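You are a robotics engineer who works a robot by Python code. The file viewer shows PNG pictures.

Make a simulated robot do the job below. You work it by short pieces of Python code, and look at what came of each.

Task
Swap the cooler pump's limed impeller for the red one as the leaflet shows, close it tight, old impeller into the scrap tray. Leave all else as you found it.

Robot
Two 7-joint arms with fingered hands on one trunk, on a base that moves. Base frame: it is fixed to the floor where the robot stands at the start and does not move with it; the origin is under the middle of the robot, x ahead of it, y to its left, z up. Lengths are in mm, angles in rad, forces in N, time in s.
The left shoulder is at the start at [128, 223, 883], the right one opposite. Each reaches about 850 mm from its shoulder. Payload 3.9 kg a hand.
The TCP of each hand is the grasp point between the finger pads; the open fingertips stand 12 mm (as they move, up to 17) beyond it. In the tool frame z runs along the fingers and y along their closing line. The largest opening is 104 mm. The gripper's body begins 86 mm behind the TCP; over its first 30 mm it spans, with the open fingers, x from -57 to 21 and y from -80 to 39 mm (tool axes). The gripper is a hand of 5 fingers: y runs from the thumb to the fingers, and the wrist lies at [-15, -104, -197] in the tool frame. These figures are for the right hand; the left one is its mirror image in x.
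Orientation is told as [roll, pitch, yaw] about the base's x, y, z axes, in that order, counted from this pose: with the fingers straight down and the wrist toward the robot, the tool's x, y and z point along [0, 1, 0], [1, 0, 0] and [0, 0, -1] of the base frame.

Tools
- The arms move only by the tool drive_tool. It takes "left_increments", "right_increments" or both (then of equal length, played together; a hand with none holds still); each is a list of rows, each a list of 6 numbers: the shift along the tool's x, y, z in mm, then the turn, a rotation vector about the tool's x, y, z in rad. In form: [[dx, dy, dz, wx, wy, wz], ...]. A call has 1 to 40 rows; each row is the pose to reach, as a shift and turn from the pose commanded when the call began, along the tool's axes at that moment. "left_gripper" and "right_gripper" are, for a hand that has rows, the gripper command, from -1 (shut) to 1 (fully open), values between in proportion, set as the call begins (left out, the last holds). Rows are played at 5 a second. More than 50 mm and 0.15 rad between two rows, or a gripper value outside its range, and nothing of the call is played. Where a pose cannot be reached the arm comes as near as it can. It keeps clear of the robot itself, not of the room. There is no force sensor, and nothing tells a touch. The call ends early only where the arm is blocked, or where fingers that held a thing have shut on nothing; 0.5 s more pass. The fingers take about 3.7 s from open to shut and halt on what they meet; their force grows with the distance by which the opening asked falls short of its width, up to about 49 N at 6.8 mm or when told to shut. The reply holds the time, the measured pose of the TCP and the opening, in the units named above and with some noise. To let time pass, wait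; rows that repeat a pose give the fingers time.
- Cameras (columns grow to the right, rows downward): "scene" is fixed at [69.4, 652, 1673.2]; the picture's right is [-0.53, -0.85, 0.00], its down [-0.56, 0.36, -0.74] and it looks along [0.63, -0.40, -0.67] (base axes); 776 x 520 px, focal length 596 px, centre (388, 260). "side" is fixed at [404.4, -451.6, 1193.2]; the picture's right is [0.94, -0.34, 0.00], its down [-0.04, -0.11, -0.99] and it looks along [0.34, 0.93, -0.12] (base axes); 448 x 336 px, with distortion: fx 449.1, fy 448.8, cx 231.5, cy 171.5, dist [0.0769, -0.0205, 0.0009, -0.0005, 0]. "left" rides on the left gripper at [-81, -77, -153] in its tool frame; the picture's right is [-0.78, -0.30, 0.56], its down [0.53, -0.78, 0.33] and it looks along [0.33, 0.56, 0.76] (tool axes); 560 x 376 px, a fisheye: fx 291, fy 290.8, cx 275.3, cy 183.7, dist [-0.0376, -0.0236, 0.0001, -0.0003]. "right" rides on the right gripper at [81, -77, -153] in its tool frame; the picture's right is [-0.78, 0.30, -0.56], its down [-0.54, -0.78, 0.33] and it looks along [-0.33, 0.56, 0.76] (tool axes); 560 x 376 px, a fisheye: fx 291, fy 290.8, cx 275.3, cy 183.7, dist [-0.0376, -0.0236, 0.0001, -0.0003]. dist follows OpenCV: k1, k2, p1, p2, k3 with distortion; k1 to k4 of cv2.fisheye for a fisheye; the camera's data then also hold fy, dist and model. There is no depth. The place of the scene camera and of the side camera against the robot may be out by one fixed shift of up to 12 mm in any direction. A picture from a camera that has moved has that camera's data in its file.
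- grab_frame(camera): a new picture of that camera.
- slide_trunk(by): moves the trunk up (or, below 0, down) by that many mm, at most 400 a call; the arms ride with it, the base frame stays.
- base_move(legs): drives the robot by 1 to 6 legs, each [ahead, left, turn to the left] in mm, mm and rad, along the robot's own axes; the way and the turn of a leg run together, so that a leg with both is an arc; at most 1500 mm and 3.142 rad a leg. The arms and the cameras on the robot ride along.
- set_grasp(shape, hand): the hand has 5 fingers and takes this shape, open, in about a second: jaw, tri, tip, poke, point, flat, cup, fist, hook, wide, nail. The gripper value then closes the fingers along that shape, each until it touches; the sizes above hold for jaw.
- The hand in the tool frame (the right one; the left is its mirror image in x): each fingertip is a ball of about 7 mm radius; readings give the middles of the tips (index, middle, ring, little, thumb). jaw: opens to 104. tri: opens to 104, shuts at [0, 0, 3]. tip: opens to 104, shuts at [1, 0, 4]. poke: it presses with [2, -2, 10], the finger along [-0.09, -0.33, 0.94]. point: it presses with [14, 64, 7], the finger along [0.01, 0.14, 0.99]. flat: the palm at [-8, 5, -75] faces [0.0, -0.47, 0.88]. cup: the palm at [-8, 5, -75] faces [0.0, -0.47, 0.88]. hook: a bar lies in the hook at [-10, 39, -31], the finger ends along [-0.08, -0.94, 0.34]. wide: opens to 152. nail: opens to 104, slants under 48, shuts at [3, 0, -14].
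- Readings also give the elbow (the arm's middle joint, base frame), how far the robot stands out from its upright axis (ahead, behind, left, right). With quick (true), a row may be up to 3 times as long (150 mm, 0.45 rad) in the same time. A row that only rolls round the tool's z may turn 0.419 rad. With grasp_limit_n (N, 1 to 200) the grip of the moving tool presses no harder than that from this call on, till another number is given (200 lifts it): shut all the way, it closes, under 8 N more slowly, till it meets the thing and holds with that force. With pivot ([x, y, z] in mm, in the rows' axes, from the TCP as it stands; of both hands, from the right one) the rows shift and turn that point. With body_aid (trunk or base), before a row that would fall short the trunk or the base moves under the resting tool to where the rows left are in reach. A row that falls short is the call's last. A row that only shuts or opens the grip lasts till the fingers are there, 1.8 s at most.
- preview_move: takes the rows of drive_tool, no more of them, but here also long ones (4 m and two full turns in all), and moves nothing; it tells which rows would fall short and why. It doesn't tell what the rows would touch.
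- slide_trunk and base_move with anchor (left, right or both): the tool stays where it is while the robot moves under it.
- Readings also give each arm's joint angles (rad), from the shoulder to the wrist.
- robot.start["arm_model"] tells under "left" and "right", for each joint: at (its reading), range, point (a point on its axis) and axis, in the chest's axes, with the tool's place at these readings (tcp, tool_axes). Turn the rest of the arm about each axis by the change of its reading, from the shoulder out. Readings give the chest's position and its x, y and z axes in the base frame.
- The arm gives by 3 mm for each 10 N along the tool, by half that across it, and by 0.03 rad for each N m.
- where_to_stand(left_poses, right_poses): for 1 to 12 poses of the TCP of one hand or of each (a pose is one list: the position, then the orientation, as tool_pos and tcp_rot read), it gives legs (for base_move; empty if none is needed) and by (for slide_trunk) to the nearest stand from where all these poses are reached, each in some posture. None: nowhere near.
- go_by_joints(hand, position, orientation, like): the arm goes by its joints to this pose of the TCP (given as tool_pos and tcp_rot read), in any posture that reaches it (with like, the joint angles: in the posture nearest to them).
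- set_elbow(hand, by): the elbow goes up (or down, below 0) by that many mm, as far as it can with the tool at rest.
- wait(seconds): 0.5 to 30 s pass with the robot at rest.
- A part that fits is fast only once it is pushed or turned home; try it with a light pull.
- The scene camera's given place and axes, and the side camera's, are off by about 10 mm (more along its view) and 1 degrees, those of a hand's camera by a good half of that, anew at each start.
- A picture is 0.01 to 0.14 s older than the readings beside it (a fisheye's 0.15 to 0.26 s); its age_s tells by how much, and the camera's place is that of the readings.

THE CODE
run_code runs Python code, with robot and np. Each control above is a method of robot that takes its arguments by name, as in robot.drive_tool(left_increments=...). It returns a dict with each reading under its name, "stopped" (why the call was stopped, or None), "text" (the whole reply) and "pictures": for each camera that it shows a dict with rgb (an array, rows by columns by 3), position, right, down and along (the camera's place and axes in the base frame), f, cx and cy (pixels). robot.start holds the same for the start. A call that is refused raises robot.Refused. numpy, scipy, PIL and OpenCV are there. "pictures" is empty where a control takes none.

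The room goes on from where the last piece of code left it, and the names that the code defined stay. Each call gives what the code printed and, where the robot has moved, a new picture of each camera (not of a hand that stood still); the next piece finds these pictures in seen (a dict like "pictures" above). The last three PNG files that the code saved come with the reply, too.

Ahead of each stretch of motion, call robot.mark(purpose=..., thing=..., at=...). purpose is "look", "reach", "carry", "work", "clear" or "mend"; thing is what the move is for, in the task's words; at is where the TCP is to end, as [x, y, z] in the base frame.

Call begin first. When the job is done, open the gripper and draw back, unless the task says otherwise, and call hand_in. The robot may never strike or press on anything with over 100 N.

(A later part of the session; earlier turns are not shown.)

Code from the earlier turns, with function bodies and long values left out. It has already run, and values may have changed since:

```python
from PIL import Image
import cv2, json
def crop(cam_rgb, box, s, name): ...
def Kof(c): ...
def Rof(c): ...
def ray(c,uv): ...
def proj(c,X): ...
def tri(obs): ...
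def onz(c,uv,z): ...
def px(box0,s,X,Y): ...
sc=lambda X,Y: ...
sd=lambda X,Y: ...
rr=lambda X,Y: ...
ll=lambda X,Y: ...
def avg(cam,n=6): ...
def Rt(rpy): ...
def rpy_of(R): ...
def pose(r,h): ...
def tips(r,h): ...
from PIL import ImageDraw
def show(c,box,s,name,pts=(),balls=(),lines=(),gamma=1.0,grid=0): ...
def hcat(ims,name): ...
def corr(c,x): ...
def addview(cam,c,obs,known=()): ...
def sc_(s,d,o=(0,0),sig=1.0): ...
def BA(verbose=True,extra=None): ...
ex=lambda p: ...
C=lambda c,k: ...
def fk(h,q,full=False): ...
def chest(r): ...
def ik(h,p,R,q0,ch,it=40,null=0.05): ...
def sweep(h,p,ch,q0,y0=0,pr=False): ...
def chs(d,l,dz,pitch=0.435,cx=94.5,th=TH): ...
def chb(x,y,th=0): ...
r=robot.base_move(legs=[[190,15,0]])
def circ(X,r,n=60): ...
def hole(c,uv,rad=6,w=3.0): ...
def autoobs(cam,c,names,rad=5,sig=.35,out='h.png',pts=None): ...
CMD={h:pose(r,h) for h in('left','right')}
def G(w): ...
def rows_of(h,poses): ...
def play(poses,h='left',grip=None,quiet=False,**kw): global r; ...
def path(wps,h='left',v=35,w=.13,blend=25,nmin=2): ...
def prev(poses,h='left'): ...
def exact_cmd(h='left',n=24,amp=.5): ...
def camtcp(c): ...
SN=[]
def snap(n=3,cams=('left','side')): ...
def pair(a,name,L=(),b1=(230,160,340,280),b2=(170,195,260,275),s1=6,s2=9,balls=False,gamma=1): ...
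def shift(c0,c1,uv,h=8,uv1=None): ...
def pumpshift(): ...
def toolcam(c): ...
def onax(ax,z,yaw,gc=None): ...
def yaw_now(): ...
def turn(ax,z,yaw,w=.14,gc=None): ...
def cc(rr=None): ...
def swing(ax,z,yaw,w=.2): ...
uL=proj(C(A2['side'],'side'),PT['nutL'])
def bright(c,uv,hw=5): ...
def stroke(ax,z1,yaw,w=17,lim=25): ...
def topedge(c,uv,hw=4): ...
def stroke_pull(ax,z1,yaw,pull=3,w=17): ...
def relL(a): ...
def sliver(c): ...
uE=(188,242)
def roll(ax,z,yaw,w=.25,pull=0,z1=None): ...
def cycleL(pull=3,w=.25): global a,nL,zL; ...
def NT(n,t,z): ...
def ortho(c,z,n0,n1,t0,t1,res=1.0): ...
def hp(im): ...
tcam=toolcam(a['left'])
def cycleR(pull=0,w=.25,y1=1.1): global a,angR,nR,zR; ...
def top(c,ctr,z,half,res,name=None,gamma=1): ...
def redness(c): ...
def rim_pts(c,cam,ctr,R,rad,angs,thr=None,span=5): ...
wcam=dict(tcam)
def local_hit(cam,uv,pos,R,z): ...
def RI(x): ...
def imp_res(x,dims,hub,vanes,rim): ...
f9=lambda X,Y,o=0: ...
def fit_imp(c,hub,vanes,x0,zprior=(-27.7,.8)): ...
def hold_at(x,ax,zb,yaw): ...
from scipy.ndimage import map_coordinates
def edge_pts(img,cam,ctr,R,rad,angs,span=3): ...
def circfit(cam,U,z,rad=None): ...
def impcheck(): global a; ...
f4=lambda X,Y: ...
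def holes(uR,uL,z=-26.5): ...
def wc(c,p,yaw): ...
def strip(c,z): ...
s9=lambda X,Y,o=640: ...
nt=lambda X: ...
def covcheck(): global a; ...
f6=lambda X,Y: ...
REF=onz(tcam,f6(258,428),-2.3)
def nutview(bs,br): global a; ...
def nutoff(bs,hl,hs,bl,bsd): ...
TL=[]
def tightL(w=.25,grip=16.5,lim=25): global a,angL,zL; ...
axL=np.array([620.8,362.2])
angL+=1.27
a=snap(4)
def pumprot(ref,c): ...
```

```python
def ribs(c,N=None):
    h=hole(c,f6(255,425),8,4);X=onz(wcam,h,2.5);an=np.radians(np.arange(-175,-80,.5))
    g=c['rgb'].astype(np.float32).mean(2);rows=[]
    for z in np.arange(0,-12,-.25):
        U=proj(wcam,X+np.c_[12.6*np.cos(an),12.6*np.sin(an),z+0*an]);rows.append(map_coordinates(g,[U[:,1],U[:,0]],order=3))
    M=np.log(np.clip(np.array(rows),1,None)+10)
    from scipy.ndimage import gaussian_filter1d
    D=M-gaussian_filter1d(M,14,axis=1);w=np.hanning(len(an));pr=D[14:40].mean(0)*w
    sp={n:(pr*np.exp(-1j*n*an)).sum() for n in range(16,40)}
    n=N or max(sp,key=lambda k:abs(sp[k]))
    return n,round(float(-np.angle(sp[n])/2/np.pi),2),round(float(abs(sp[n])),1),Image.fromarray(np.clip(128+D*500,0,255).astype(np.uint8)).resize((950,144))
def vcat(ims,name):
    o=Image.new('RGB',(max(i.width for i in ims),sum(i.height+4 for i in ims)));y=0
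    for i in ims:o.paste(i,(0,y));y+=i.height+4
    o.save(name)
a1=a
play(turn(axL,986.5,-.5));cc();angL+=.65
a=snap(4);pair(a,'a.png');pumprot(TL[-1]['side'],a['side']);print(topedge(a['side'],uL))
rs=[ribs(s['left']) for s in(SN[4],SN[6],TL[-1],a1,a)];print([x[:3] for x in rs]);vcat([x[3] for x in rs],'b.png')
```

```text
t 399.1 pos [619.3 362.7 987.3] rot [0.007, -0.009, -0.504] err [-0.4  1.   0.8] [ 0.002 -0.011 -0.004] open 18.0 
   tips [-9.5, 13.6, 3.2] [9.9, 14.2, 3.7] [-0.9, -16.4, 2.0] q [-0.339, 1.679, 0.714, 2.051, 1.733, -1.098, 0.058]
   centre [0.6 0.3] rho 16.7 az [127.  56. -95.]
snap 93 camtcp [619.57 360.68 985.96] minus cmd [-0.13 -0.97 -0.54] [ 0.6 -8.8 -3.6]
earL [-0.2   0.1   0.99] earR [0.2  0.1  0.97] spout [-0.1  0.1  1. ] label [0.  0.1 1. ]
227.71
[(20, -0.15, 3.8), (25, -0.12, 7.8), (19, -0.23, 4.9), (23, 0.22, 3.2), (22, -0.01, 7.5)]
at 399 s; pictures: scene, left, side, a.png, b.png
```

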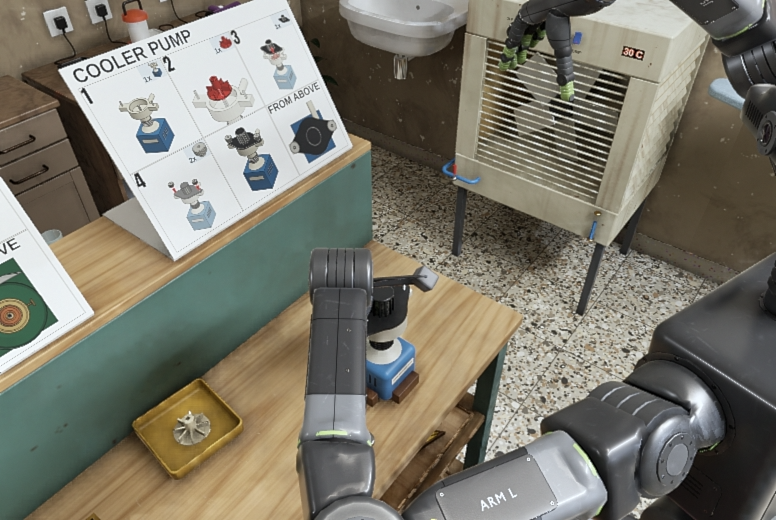

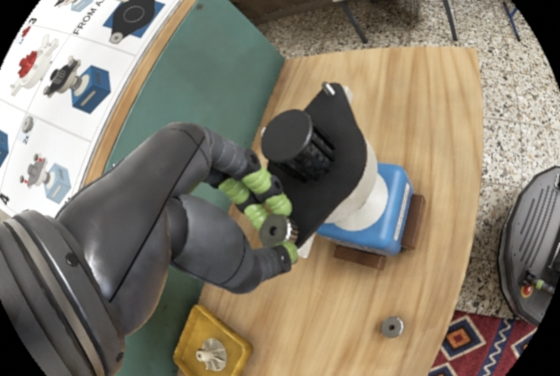

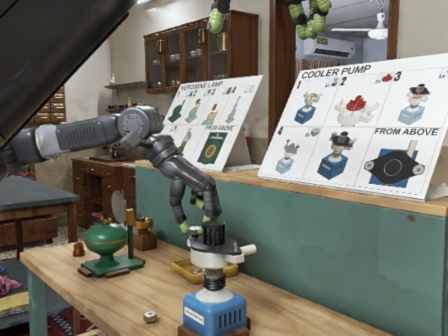

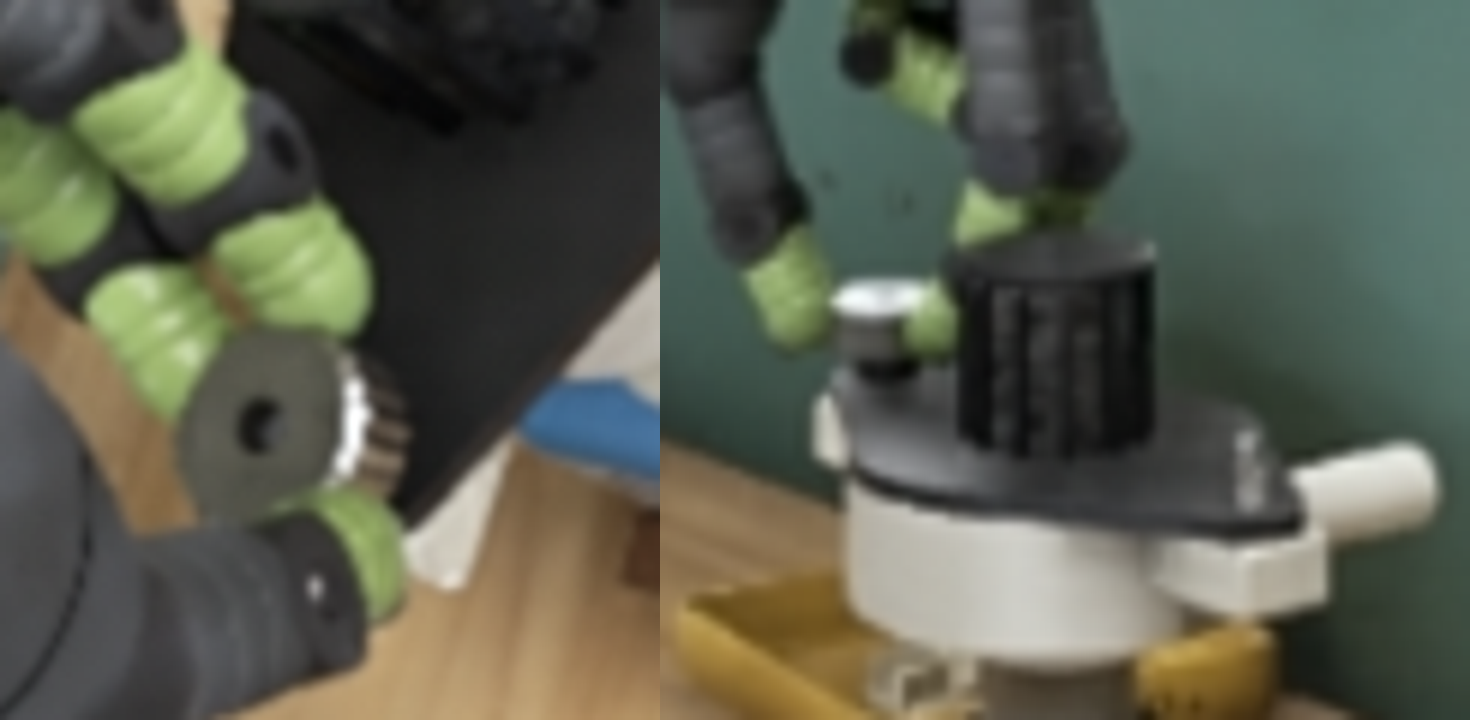

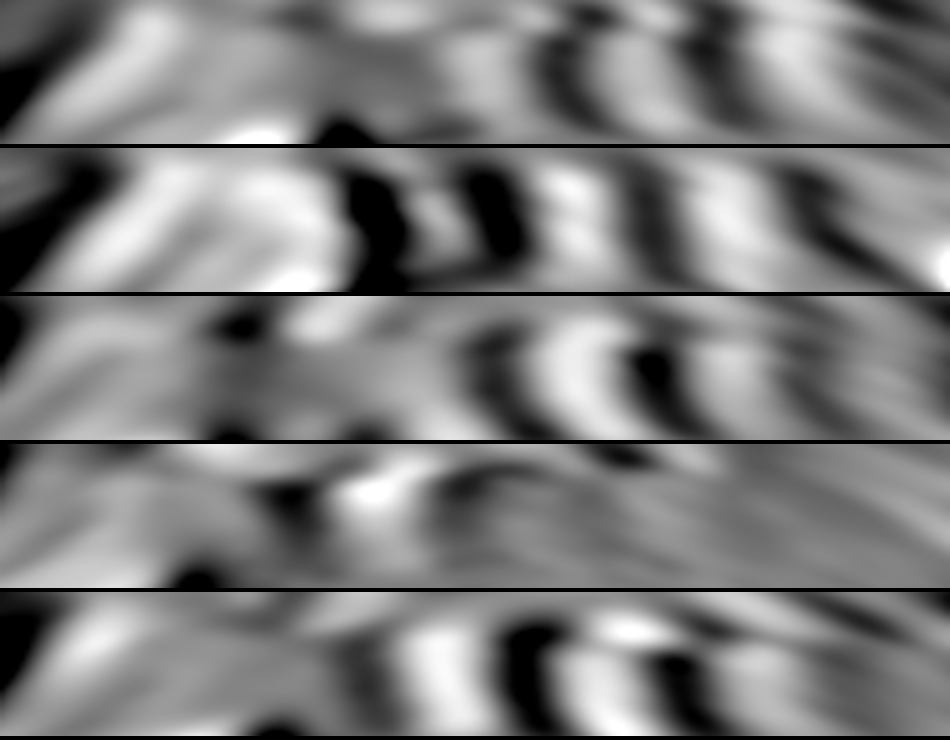

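```python
a2=a
play([CMD['left']]+roll(axL,986.8,1.42,.25),grip=G(34),quiet=True)
play([CMD['left']]+turn(axL,986.5,.4),grip=G(15),grasp_limit_n=25);cc();angL+=1.02
a=snap(4);pair(a,'a.png');pumprot(a2['side'],a['side']);print(angL/6.283)
```

```text
t 402.3 pos [620.6 359.9 986.6] rot [-0.004, -0.001, 1.42] err [-1.1 -1.5 -0.2] [ 0.    -0.004 -0.   ] open 34.7 
t 405.4 pos [619.4 361.  987.6] rot [0.004, -0.005, 0.403] err [-1.1 -0.   1.1] [ 0.006 -0.003  0.003] open 17.4 
   tips [-9.1, 15.9, 3.9] [10.1, 15.4, 2.8] [-2.1, -14.9, 2.0] q [-0.382, 1.881, 0.73, 2.241, 1.283, -1.375, 1.316]
   centre [0.1 1.8] rho 16.9 az [123.  54. -98.]
snap 94 camtcp [619.84 361.03 986.55] minus cmd [-0.71  0.03  0.05] [ 6.2 -2.2 -0.2]
earL [ 0.8  -0.6   0.94] earR [-0.9   0.3   0.99] spout [0.7  0.   0.99] label [-0.4  -0.7   0.99]
4.30367658761738
at 405 s; pictures: scene, left, side, a.png
```

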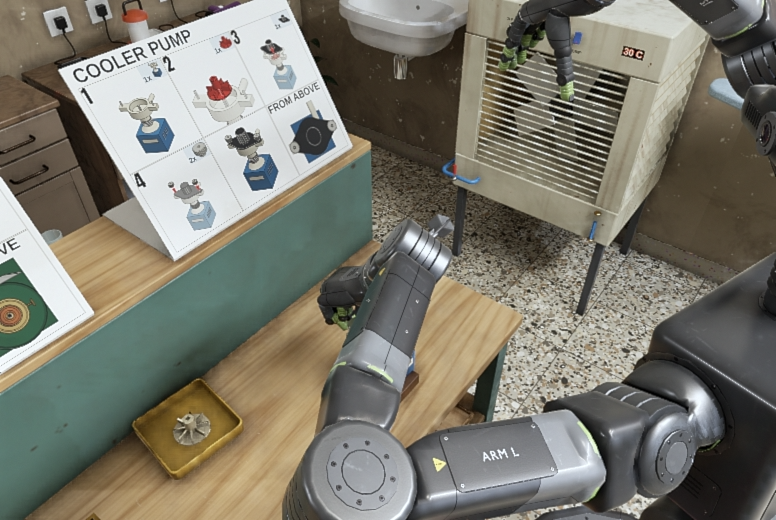

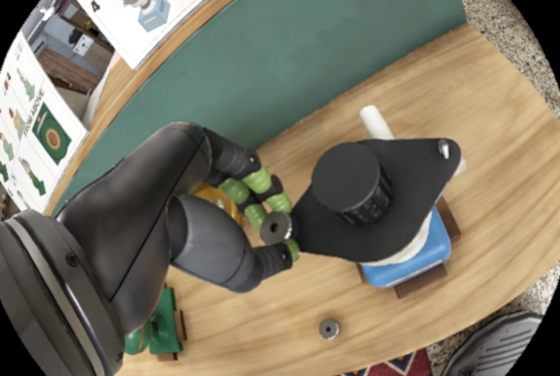

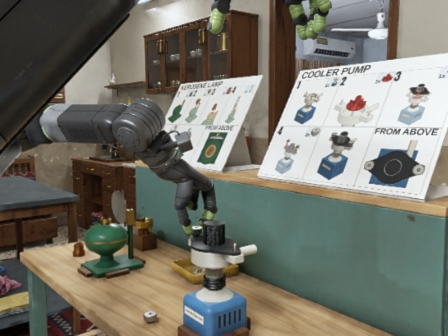

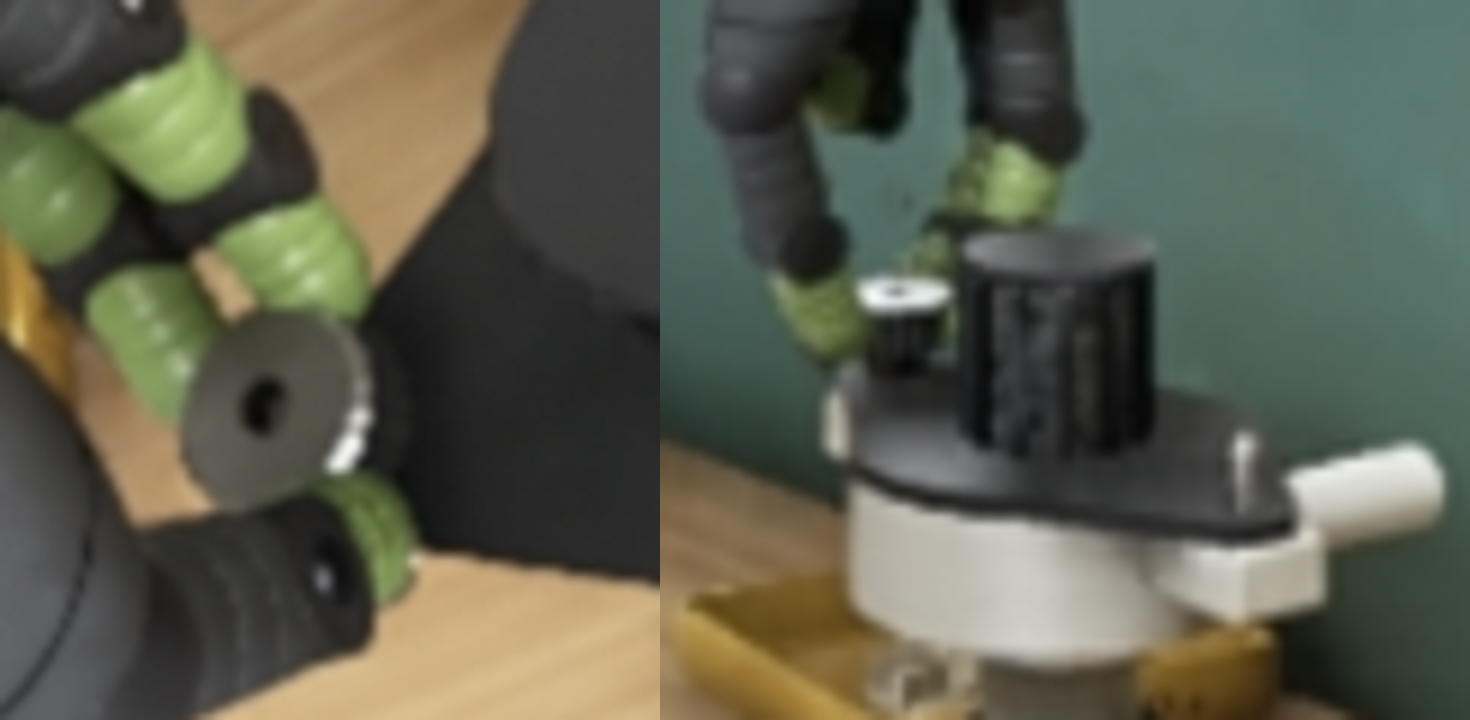

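```python
a=snap(4,('left','side','right','scene'))
pair(a,'a.png')
Image.fromarray(a['scene']['rgb']).save('b.png')
hcat([show(a['side'],(120,170,320,336),5,None),show(a['right'],(0,100,200,266),5,None)],'c.png')
pumprot(SN[4]['side'],a['side'])
print(topedge(a['side'],(uL[0],uL[1]-1)), [ (i,topedge(SN[i]['side'],(uL[0],uL[1]-1))) for i in range(0,10)])
```

```text
snap 95 camtcp [619.84 361.03 986.55] minus cmd [-0.71  0.03  0.05] [ 6.2 -2.2 -0.2]
earL [ 0.2  -0.2   0.96] earR [-0.3   0.7   0.97] spout [0.4  0.2  0.99] label [-0.3   0.    0.99]
225.75 [(0, 227.51), (1, 227.22), (2, 224.83), (3, 227.33), (4, 227.33), (5, 226.43), (6, 227.53), (7, 227.25), (8, 227.01), (9, 226.94)]
at 405 s; pictures: a.png, b.png, c.png
```

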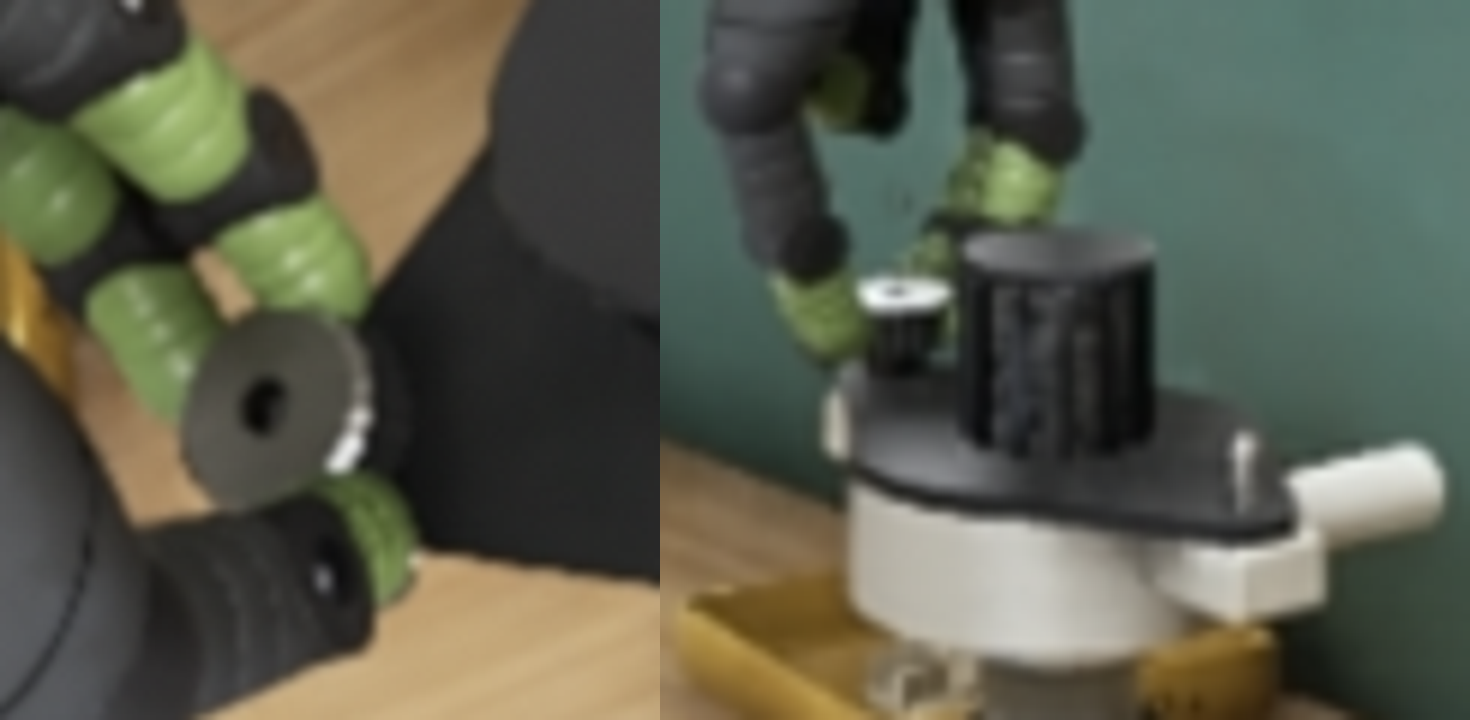

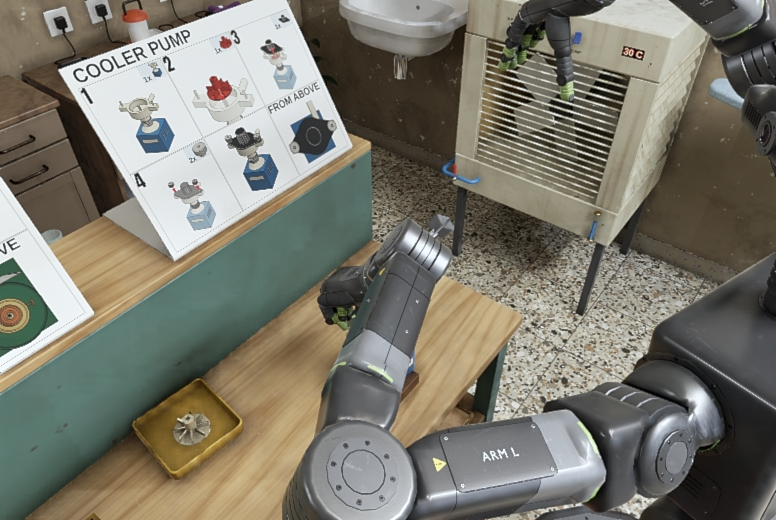

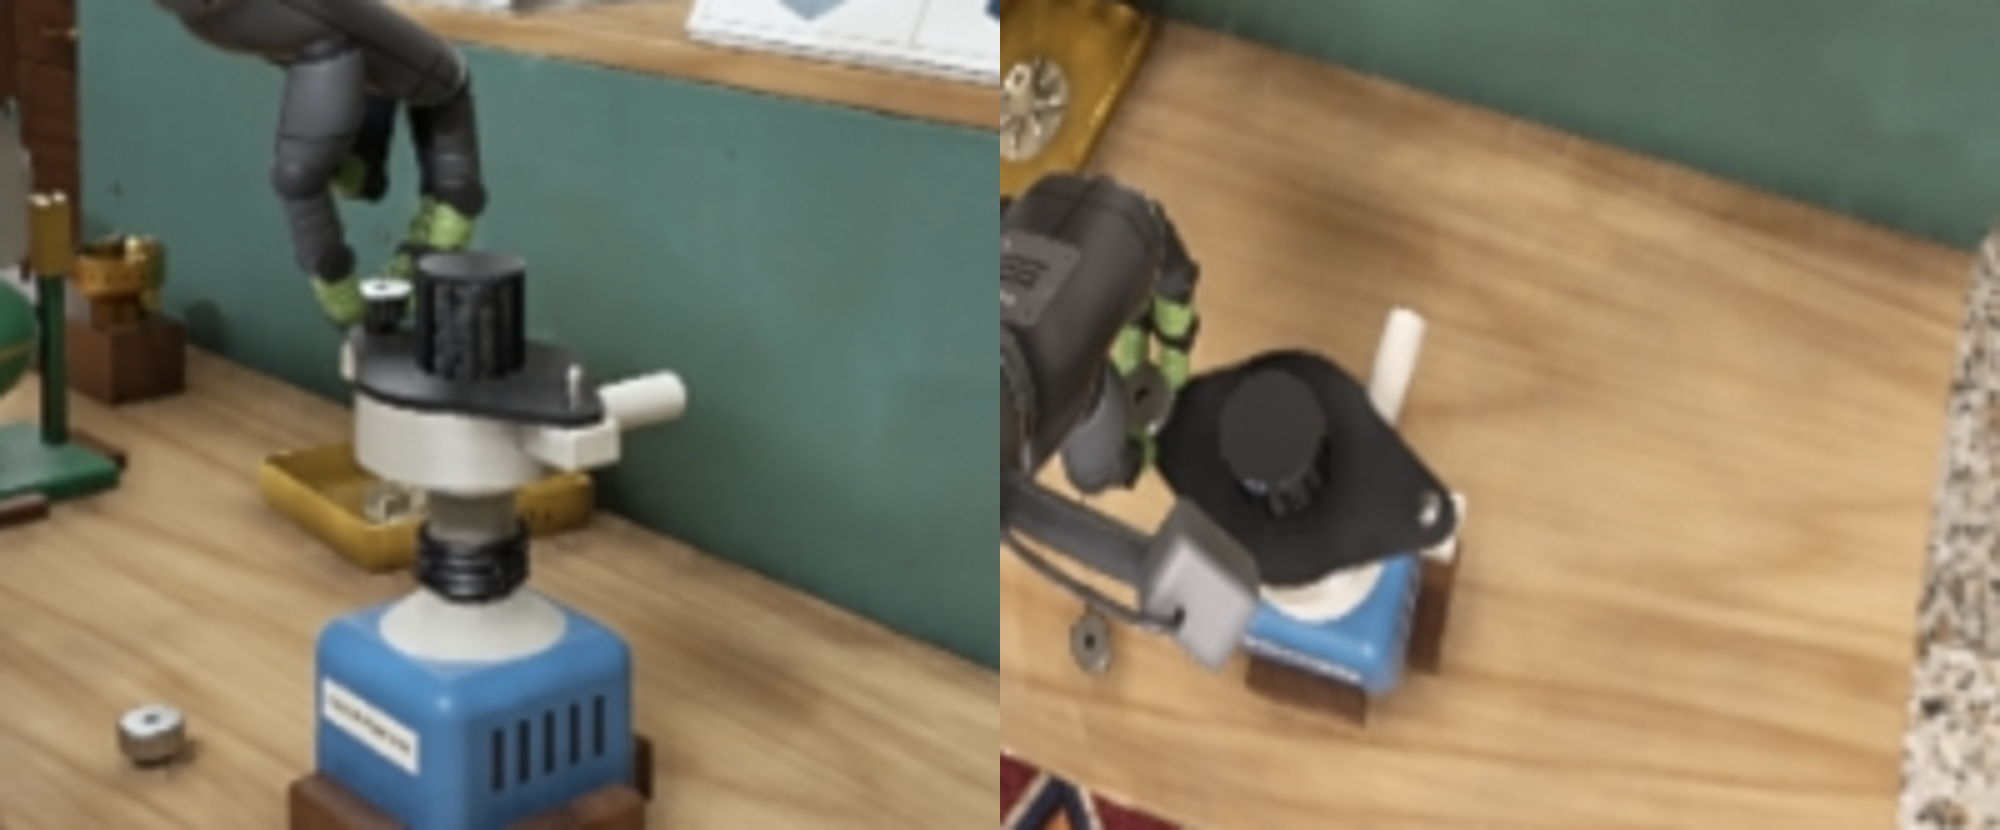

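```python
print([(i,round(float(np.arctan2(SN[i]['cmd'][1][1,1],SN[i]['cmd'][1][0,1])),2),SN[i]['cmd'][0].round(1)) for i in range(0,8)])
a0=a
robot.mark(purpose='work',thing='left cover nut',at=[620.8,362.2,986.5])
play(turn(axL,986.5,-0.1),grasp_limit_n=25);cc()
a=snap(4,('left','side','right'))
pair(a,'a.png')
pumprot(a0['side'],a['side']);pumprot(SN[4]['side'],a['side'])
hcat([show(a['side'],(120,170,320,336),5,None),show(a['right'],(0,100,200,266),5,None)],'c.png')
```

```text
[(0, -0.5, array([621.1, 361.7, 987. ])), (1, -0.5, array([621.1, 361.7, 987. ])), (2, -0.5, array([621.1, 361.7, 987. ])), (3, -0.5, array([621.1, 361.7, 987. ])), (4, -0.5, array([621.1, 361.7, 987. ])), (5, 0.15, array([621.5, 359.6, 987. ])), (6, 1.38, array([623.6, 360.8, 987.3])), (7, -0.5, array([620.3, 363.1, 987. ]))]
t 406.9 pos [620.9 362.7 989.1] rot [0.002, -0.007, -0.09] err [0.9 1.4 2.6] [ 0.001 -0.007  0.01 ] open 18.0 
   tips [-9.3, 17.2, 3.9] [9.4, 13.7, 3.0] [-1.5, -14.4, 2.2] q [-0.326, 1.707, 0.721, 2.175, 1.44, -1.189, 0.656]
   centre [-2.4  2.1] rho 16.6 az [114.  44. -87.]
snap 96 camtcp [621.25 363.26 986.68] minus cmd [1.24 1.98 0.18] [  1.7 -10.    9.3]
earL [ 0.4  -0.4   0.95] earR [0.5  0.4  0.99] spout [0.5  0.2  0.99] label [ 0.  -0.2  1. ]
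earL [ 0.7  -0.6   0.95] earR [0.3  1.1  0.96] spout [0.9  0.4  0.98] label [0.   0.   0.99]
at 407 s; pictures: scene, left, side, a.png, c.png
```

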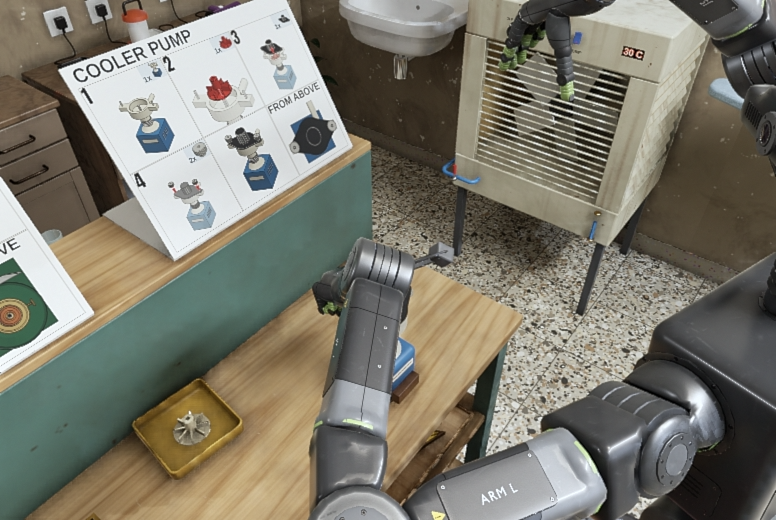

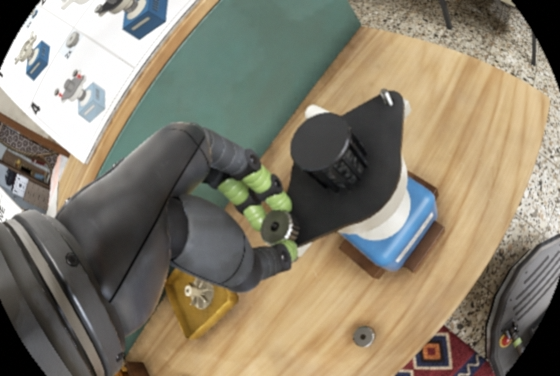

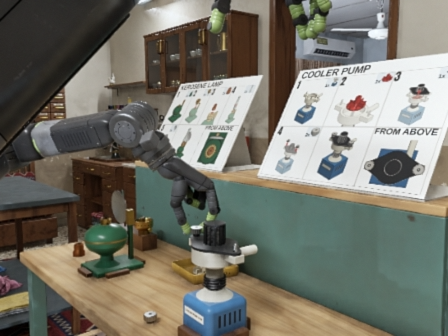

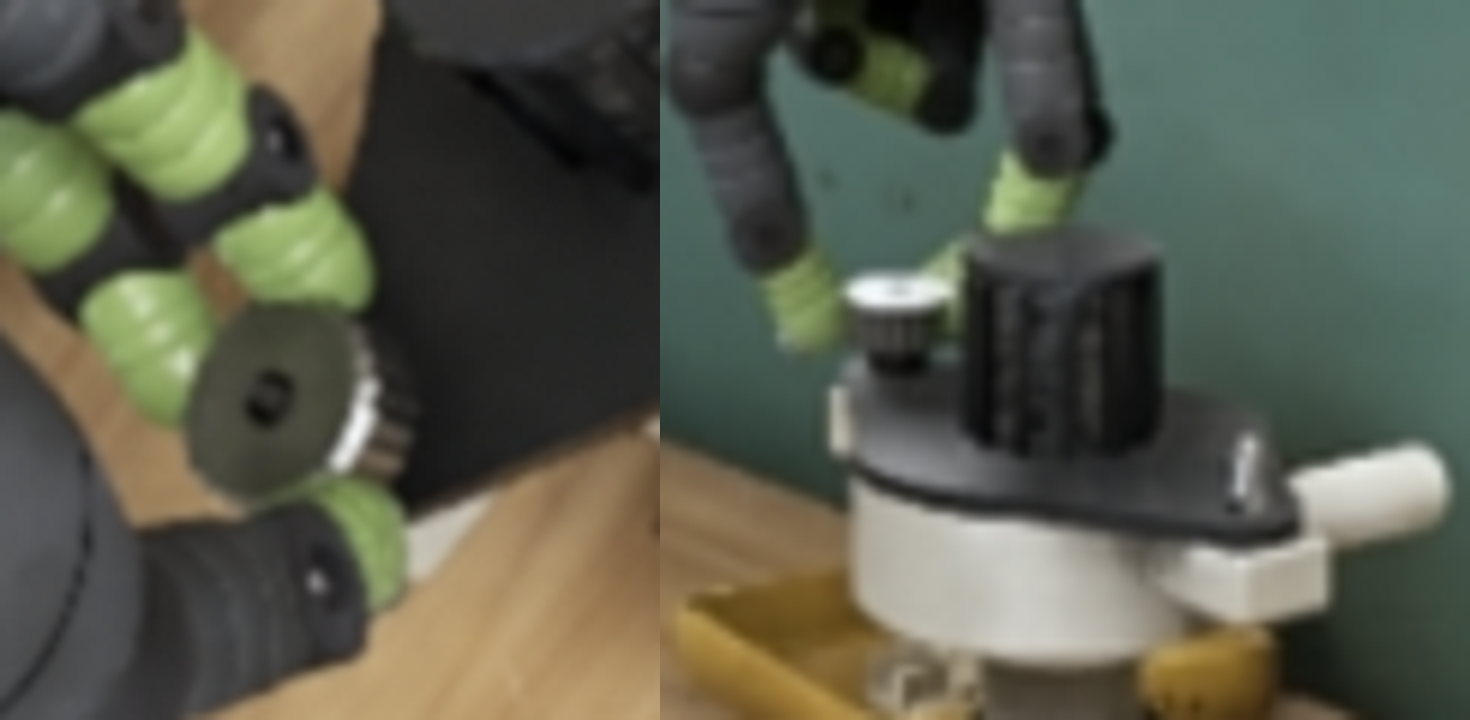

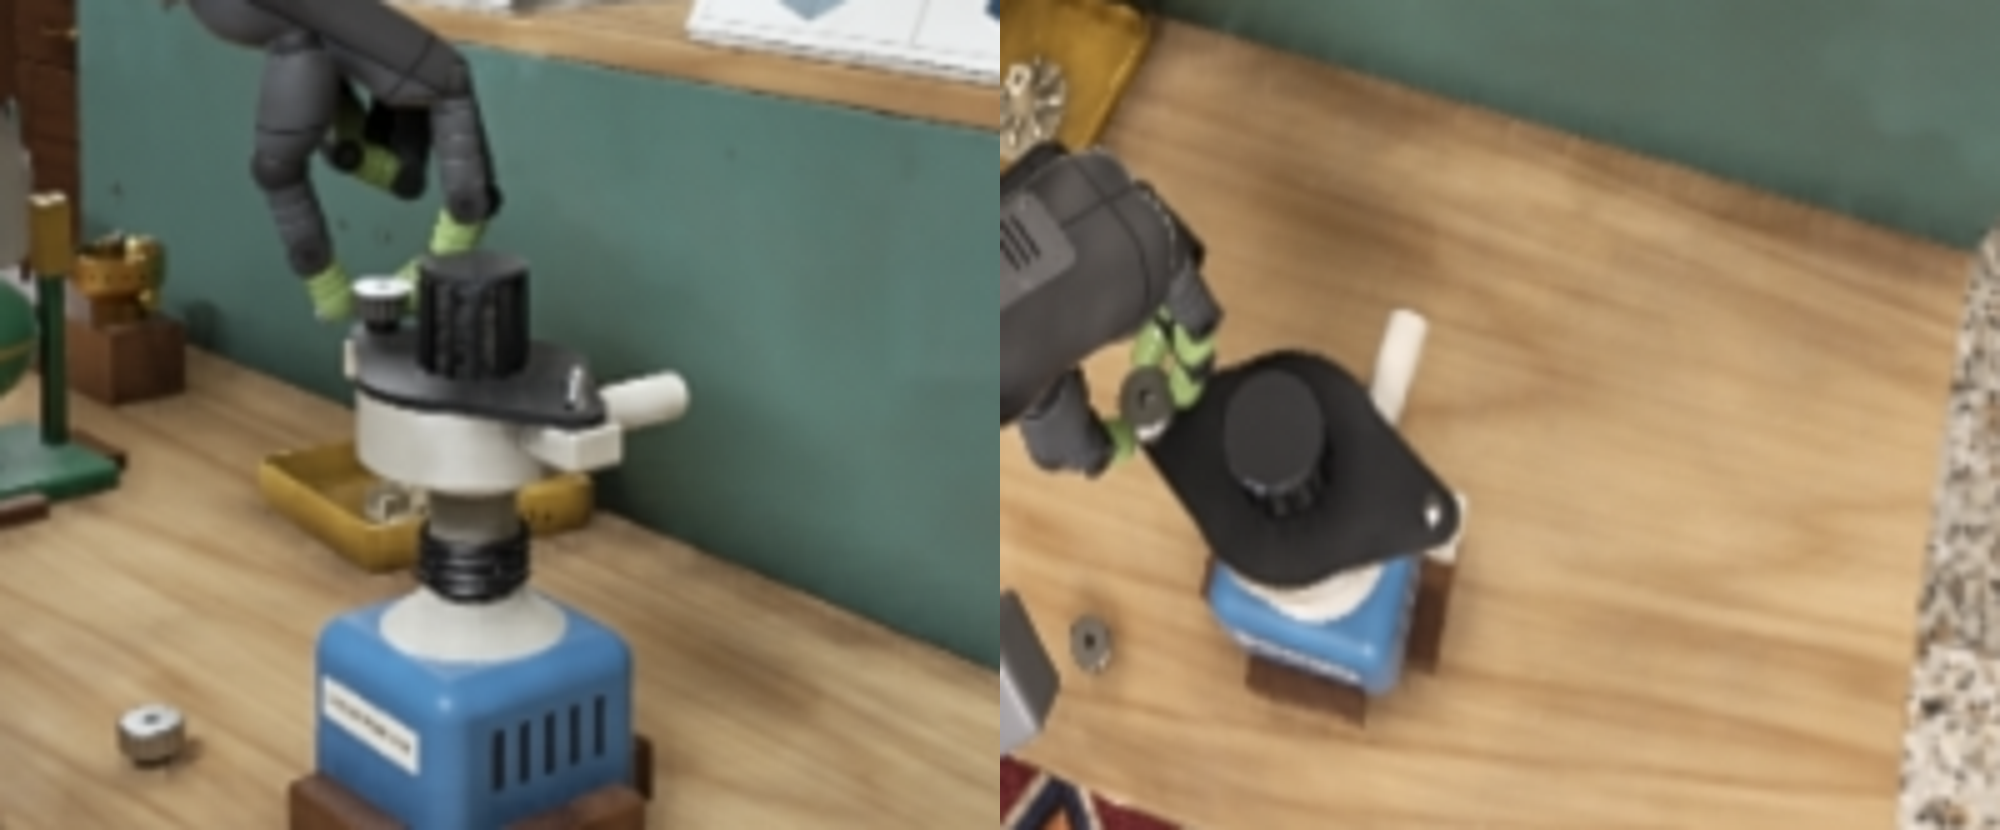

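```python
a=snap(10,('left','side','right'))
hcat([show(SN[i]['left'],(252,202,308,252),9,None,gamma=.55) for i in (1,4,95,97)],'a.png')
hcat([show(SN[i]['side'],(180,215,220,250),12,None,gamma=.7) for i in (1,4,95,97)],'b.png')
for i in (3,4,5,6,7,8,90,91,92,93,94,95,96):
    f=SN[i]['r']['left_fingertips'];print(i,round(SN[i]['r']['left_tcp_rot'][2],2),f[0],f[1],f[4],SN[i]['r']['left_opening'])
```

```text
snap 97 camtcp [621.29 363.51 986.57] minus cmd [1.29 2.24 0.07] [ 1.5 -8.9  7.7]
3 -0.5 [-9.1, 24.7, 3.3] [8.8, 25.1, 3.7] [-0.2, -25.9, 3.2] 37.9
4 -0.5 [-7.8, 13.3, 3.2] [10.3, 16.0, 3.4] [-1.1, -15.6, 2.5] 18.3
5 0.15 [-8.3, 13.3, 3.1] [9.0, 17.3, 4.1] [-0.7, -16.6, 2.2] 19.9
6 1.38 [-8.3, 13.3, 3.1] [9.1, 17.5, 2.9] [-0.6, -14.5, 2.2] 20.6
7 -0.5 [-9.2, 24.4, 4.0] [8.8, 24.5, 4.1] [-0.1, -25.1, 3.3] 32.7
8 1.38 [-8.6, 14.0, 3.8] [9.2, 16.0, 3.2] [0.1, -16.4, 3.5] 17.0
90 -0.52 [-8.8, 15.2, 4.4] [10.2, 16.0, 2.9] [0.4, -16.5, 3.1] 18.8
91 -0.52 [-9.1, 15.6, 2.9] [9.4, 17.1, 4.2] [0.5, -16.8, 1.2] 19.4
92 0.14 [-9.2, 14.2, 3.8] [9.0, 16.0, 4.1] [-0.6, -15.8, 1.5] 16.6
93 -0.5 [-9.5, 13.6, 3.2] [9.9, 14.2, 3.7] [-0.9, -16.4, 2.0] 18.0
94 0.4 [-9.1, 15.9, 3.9] [10.1, 15.4, 2.8] [-2.1, -14.9, 2.0] 17.4
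95 0.4 [-9.1, 15.9, 3.9] [10.1, 15.4, 2.8] [-2.1, -14.9, 2.0] 17.4
96 -0.09 [-9.3, 17.2, 3.9] [9.4, 13.7, 3.0] [-1.5, -14.4, 2.2] 18.0
at 407 s; pictures: b.png
```

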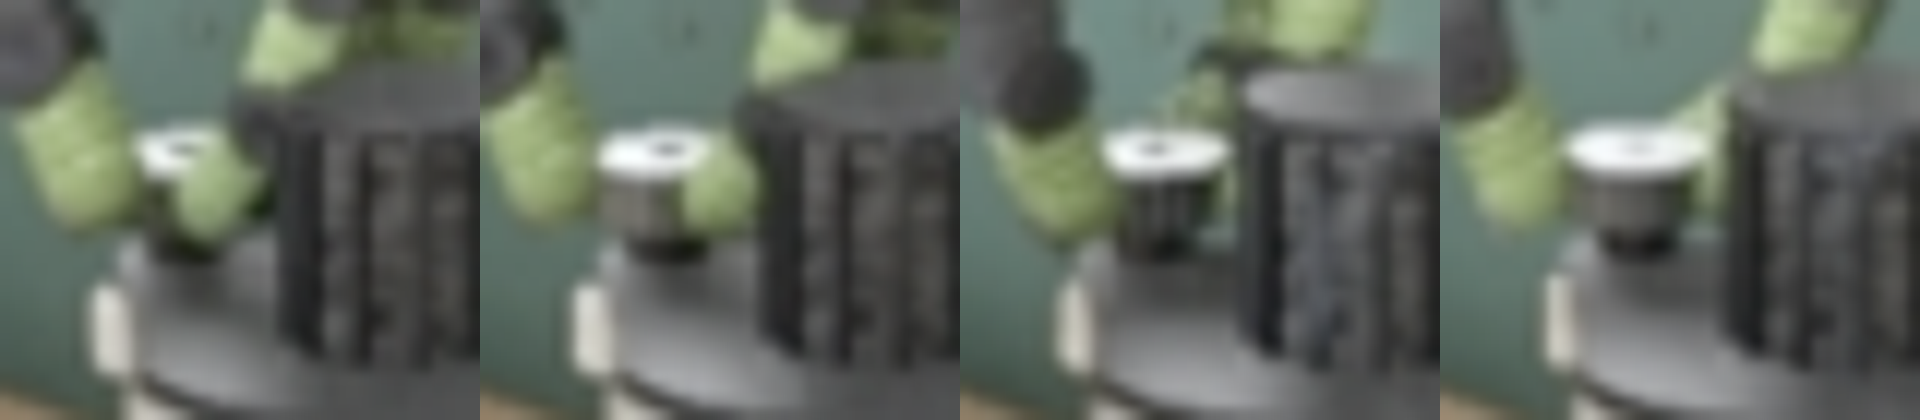

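```python
hcat([show(SN[i]['left'],(252,202,308,252),9,None,gamma=.55) for i in (1,4,95,97)],'a1.png')
hcat([show(SN[i]['left'],(252,202,308,252),9,None,gamma=.55) for i in (3,91,92,93)],'a2.png')
```

```text
at 407 s; pictures: none, as the robot has not moved
```

```python
hcat([show(SN[i]['left'],(252,202,308,252),8,None,gamma=.55) for i in (1,4,95,97)],'a1.png')
hcat([show(SN[i]['left'],(252,202,308,252),8,None,gamma=.55) for i in (3,91,92,93)],'a2.png')
```

```text
at 407 s; pictures: a1.png, a2.png
```

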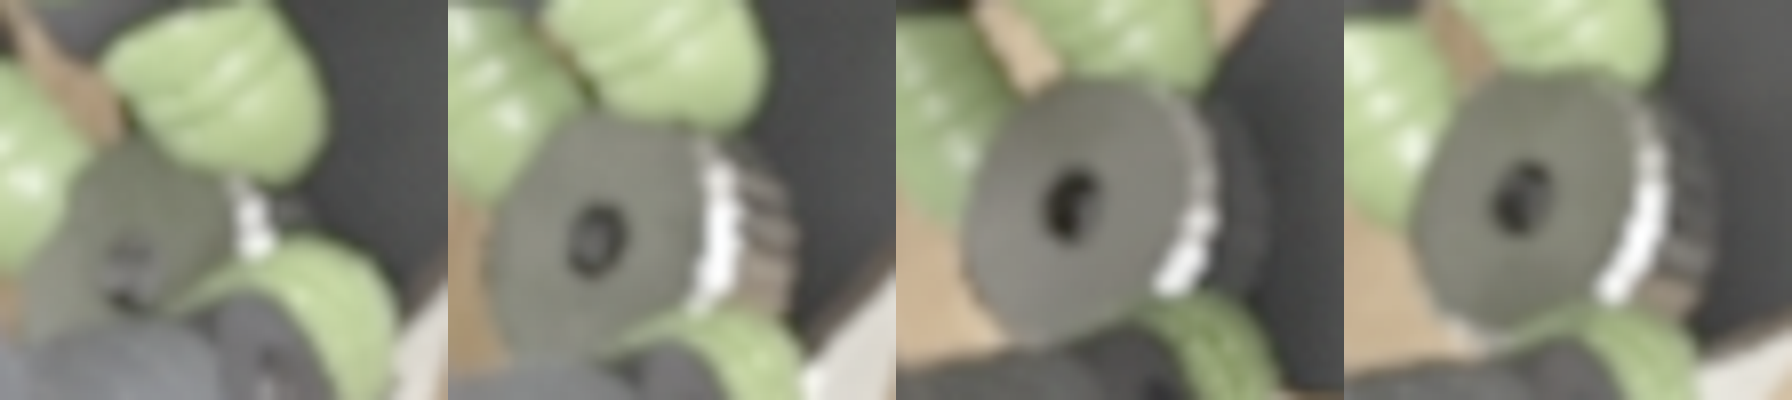

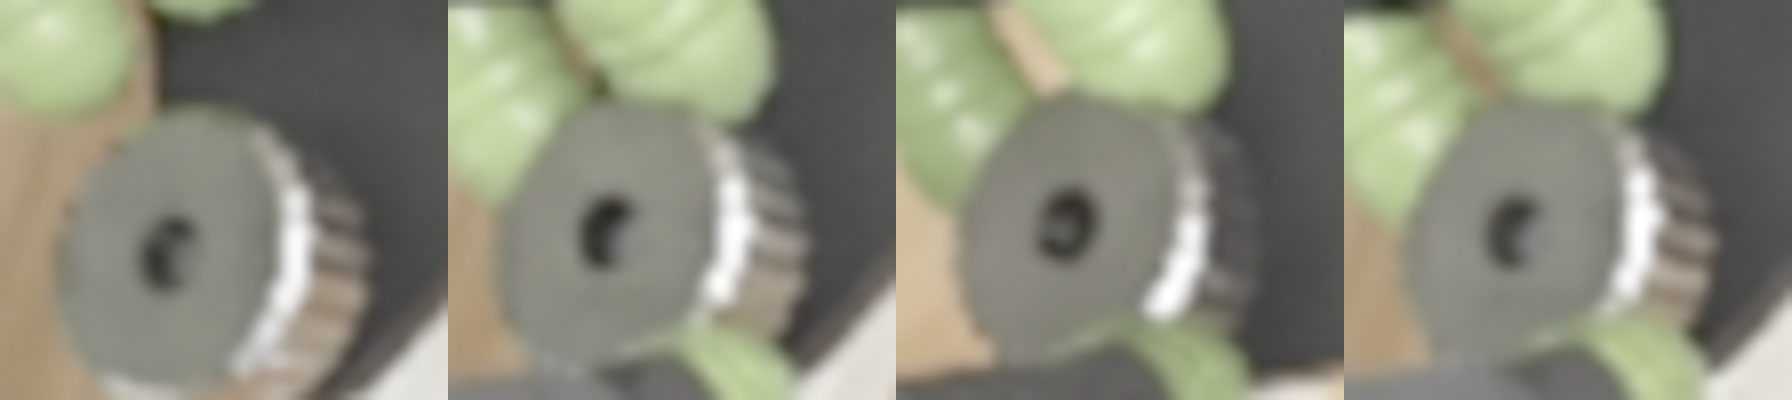

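```python
robot.mark(purpose='work',thing='left cover nut',at=[620.8,362.2,986.5])
play([CMD['left']],grip=G(34))
a=snap(10,('left','side','right'))
pumprot(SN[4]['side'],a['side'])
off=onz(tcam,hole(a['left'],f6(258,428),8,4),-2.3)-REF;print('off',off)
def knurl(a,ztop=989.0,R=10.0,uv=None):
    c=C(a['left'],'left');h=hole(a['left'],f6(258,428) if uv is None else uv,8,4);X=onz(c,h,ztop)
    v=c['position']-X;az0=np.degrees(np.arctan2(v[1],v[0]))
    az=np.arange(np.round(az0)-70,np.round(az0)+70.01,.5);zs=np.linspace(ztop+1,ztop-10,45)
    P=np.array([[X[0]+R*np.cos(np.radians(t)),X[1]+R*np.sin(np.radians(t)),z] for z in zs for t in az])
    U=proj(c,P).reshape(len(zs),len(az),2).astype(np.float32)
    im=cv2.remap(a['left']['rgb'],U[...,0],U[...,1],cv2.INTER_CUBIC)
    return az,im,X
def kshow(ids,name,**k):
    W=Image.new('RGB',(1800,150*len(ids)));d=ImageDraw.Draw(W)
    for j,i in enumerate(ids):
        az,im,X=knurl(SN[i],**k);az=(az+360)%360 if az[0]<0 and az[-1]<0 else az
        im=Image.fromarray((255*(im/255.)**.5).astype(np.uint8)).resize((len(az)*4,140),Image.BICUBIC)
        W.paste(im,(int((az[0]%360-120)*8),150*j));print(i,X.round(1),az[0]%360)
    for t in range(120,345,15): d.line([(t-120)*8,0,(t-120)*8,W.height],fill=(0,255,255));d.text(((t-120)*8+2,0),str(t))
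    W.save(name)
kshow([3,93,97,98],'a.png');pair(a,'b.png')
```

```text
t 409.0 pos [619.4 361.1 986.8] rot [-0.004, -0.004, -0.095] err [-0.6 -0.2  0.3] [-0.004 -0.004  0.005] open 36.2 
   tips [-8.9, 24.1, 4.5] [7.3, 24.0, 2.3] [0.1, -24.7, 2.5] q [-0.328, 1.707, 0.721, 2.173, 1.45, -1.187, 0.646]
snap 98 camtcp [620.18 359.95 987.17] minus cmd [ 0.17 -1.32  0.67] [-3.2 -2.5  2.8]
earL [-0.2   0.4   0.96] earR [-0.6   0.3   0.97] spout [-0.1   0.1   0.99] label [-0.3  0.2  1. ]
off [1.517 1.514 0.   ]
3 [621.1 361.5 989. ] 127.0
93 [621.3 359.8 989. ] 125.0
97 [624.8 362.1 989. ] 147.0
98 [623.7 361.8 989. ] 148.0
at 409 s; pictures: scene, left, side, a.png, b.png
```

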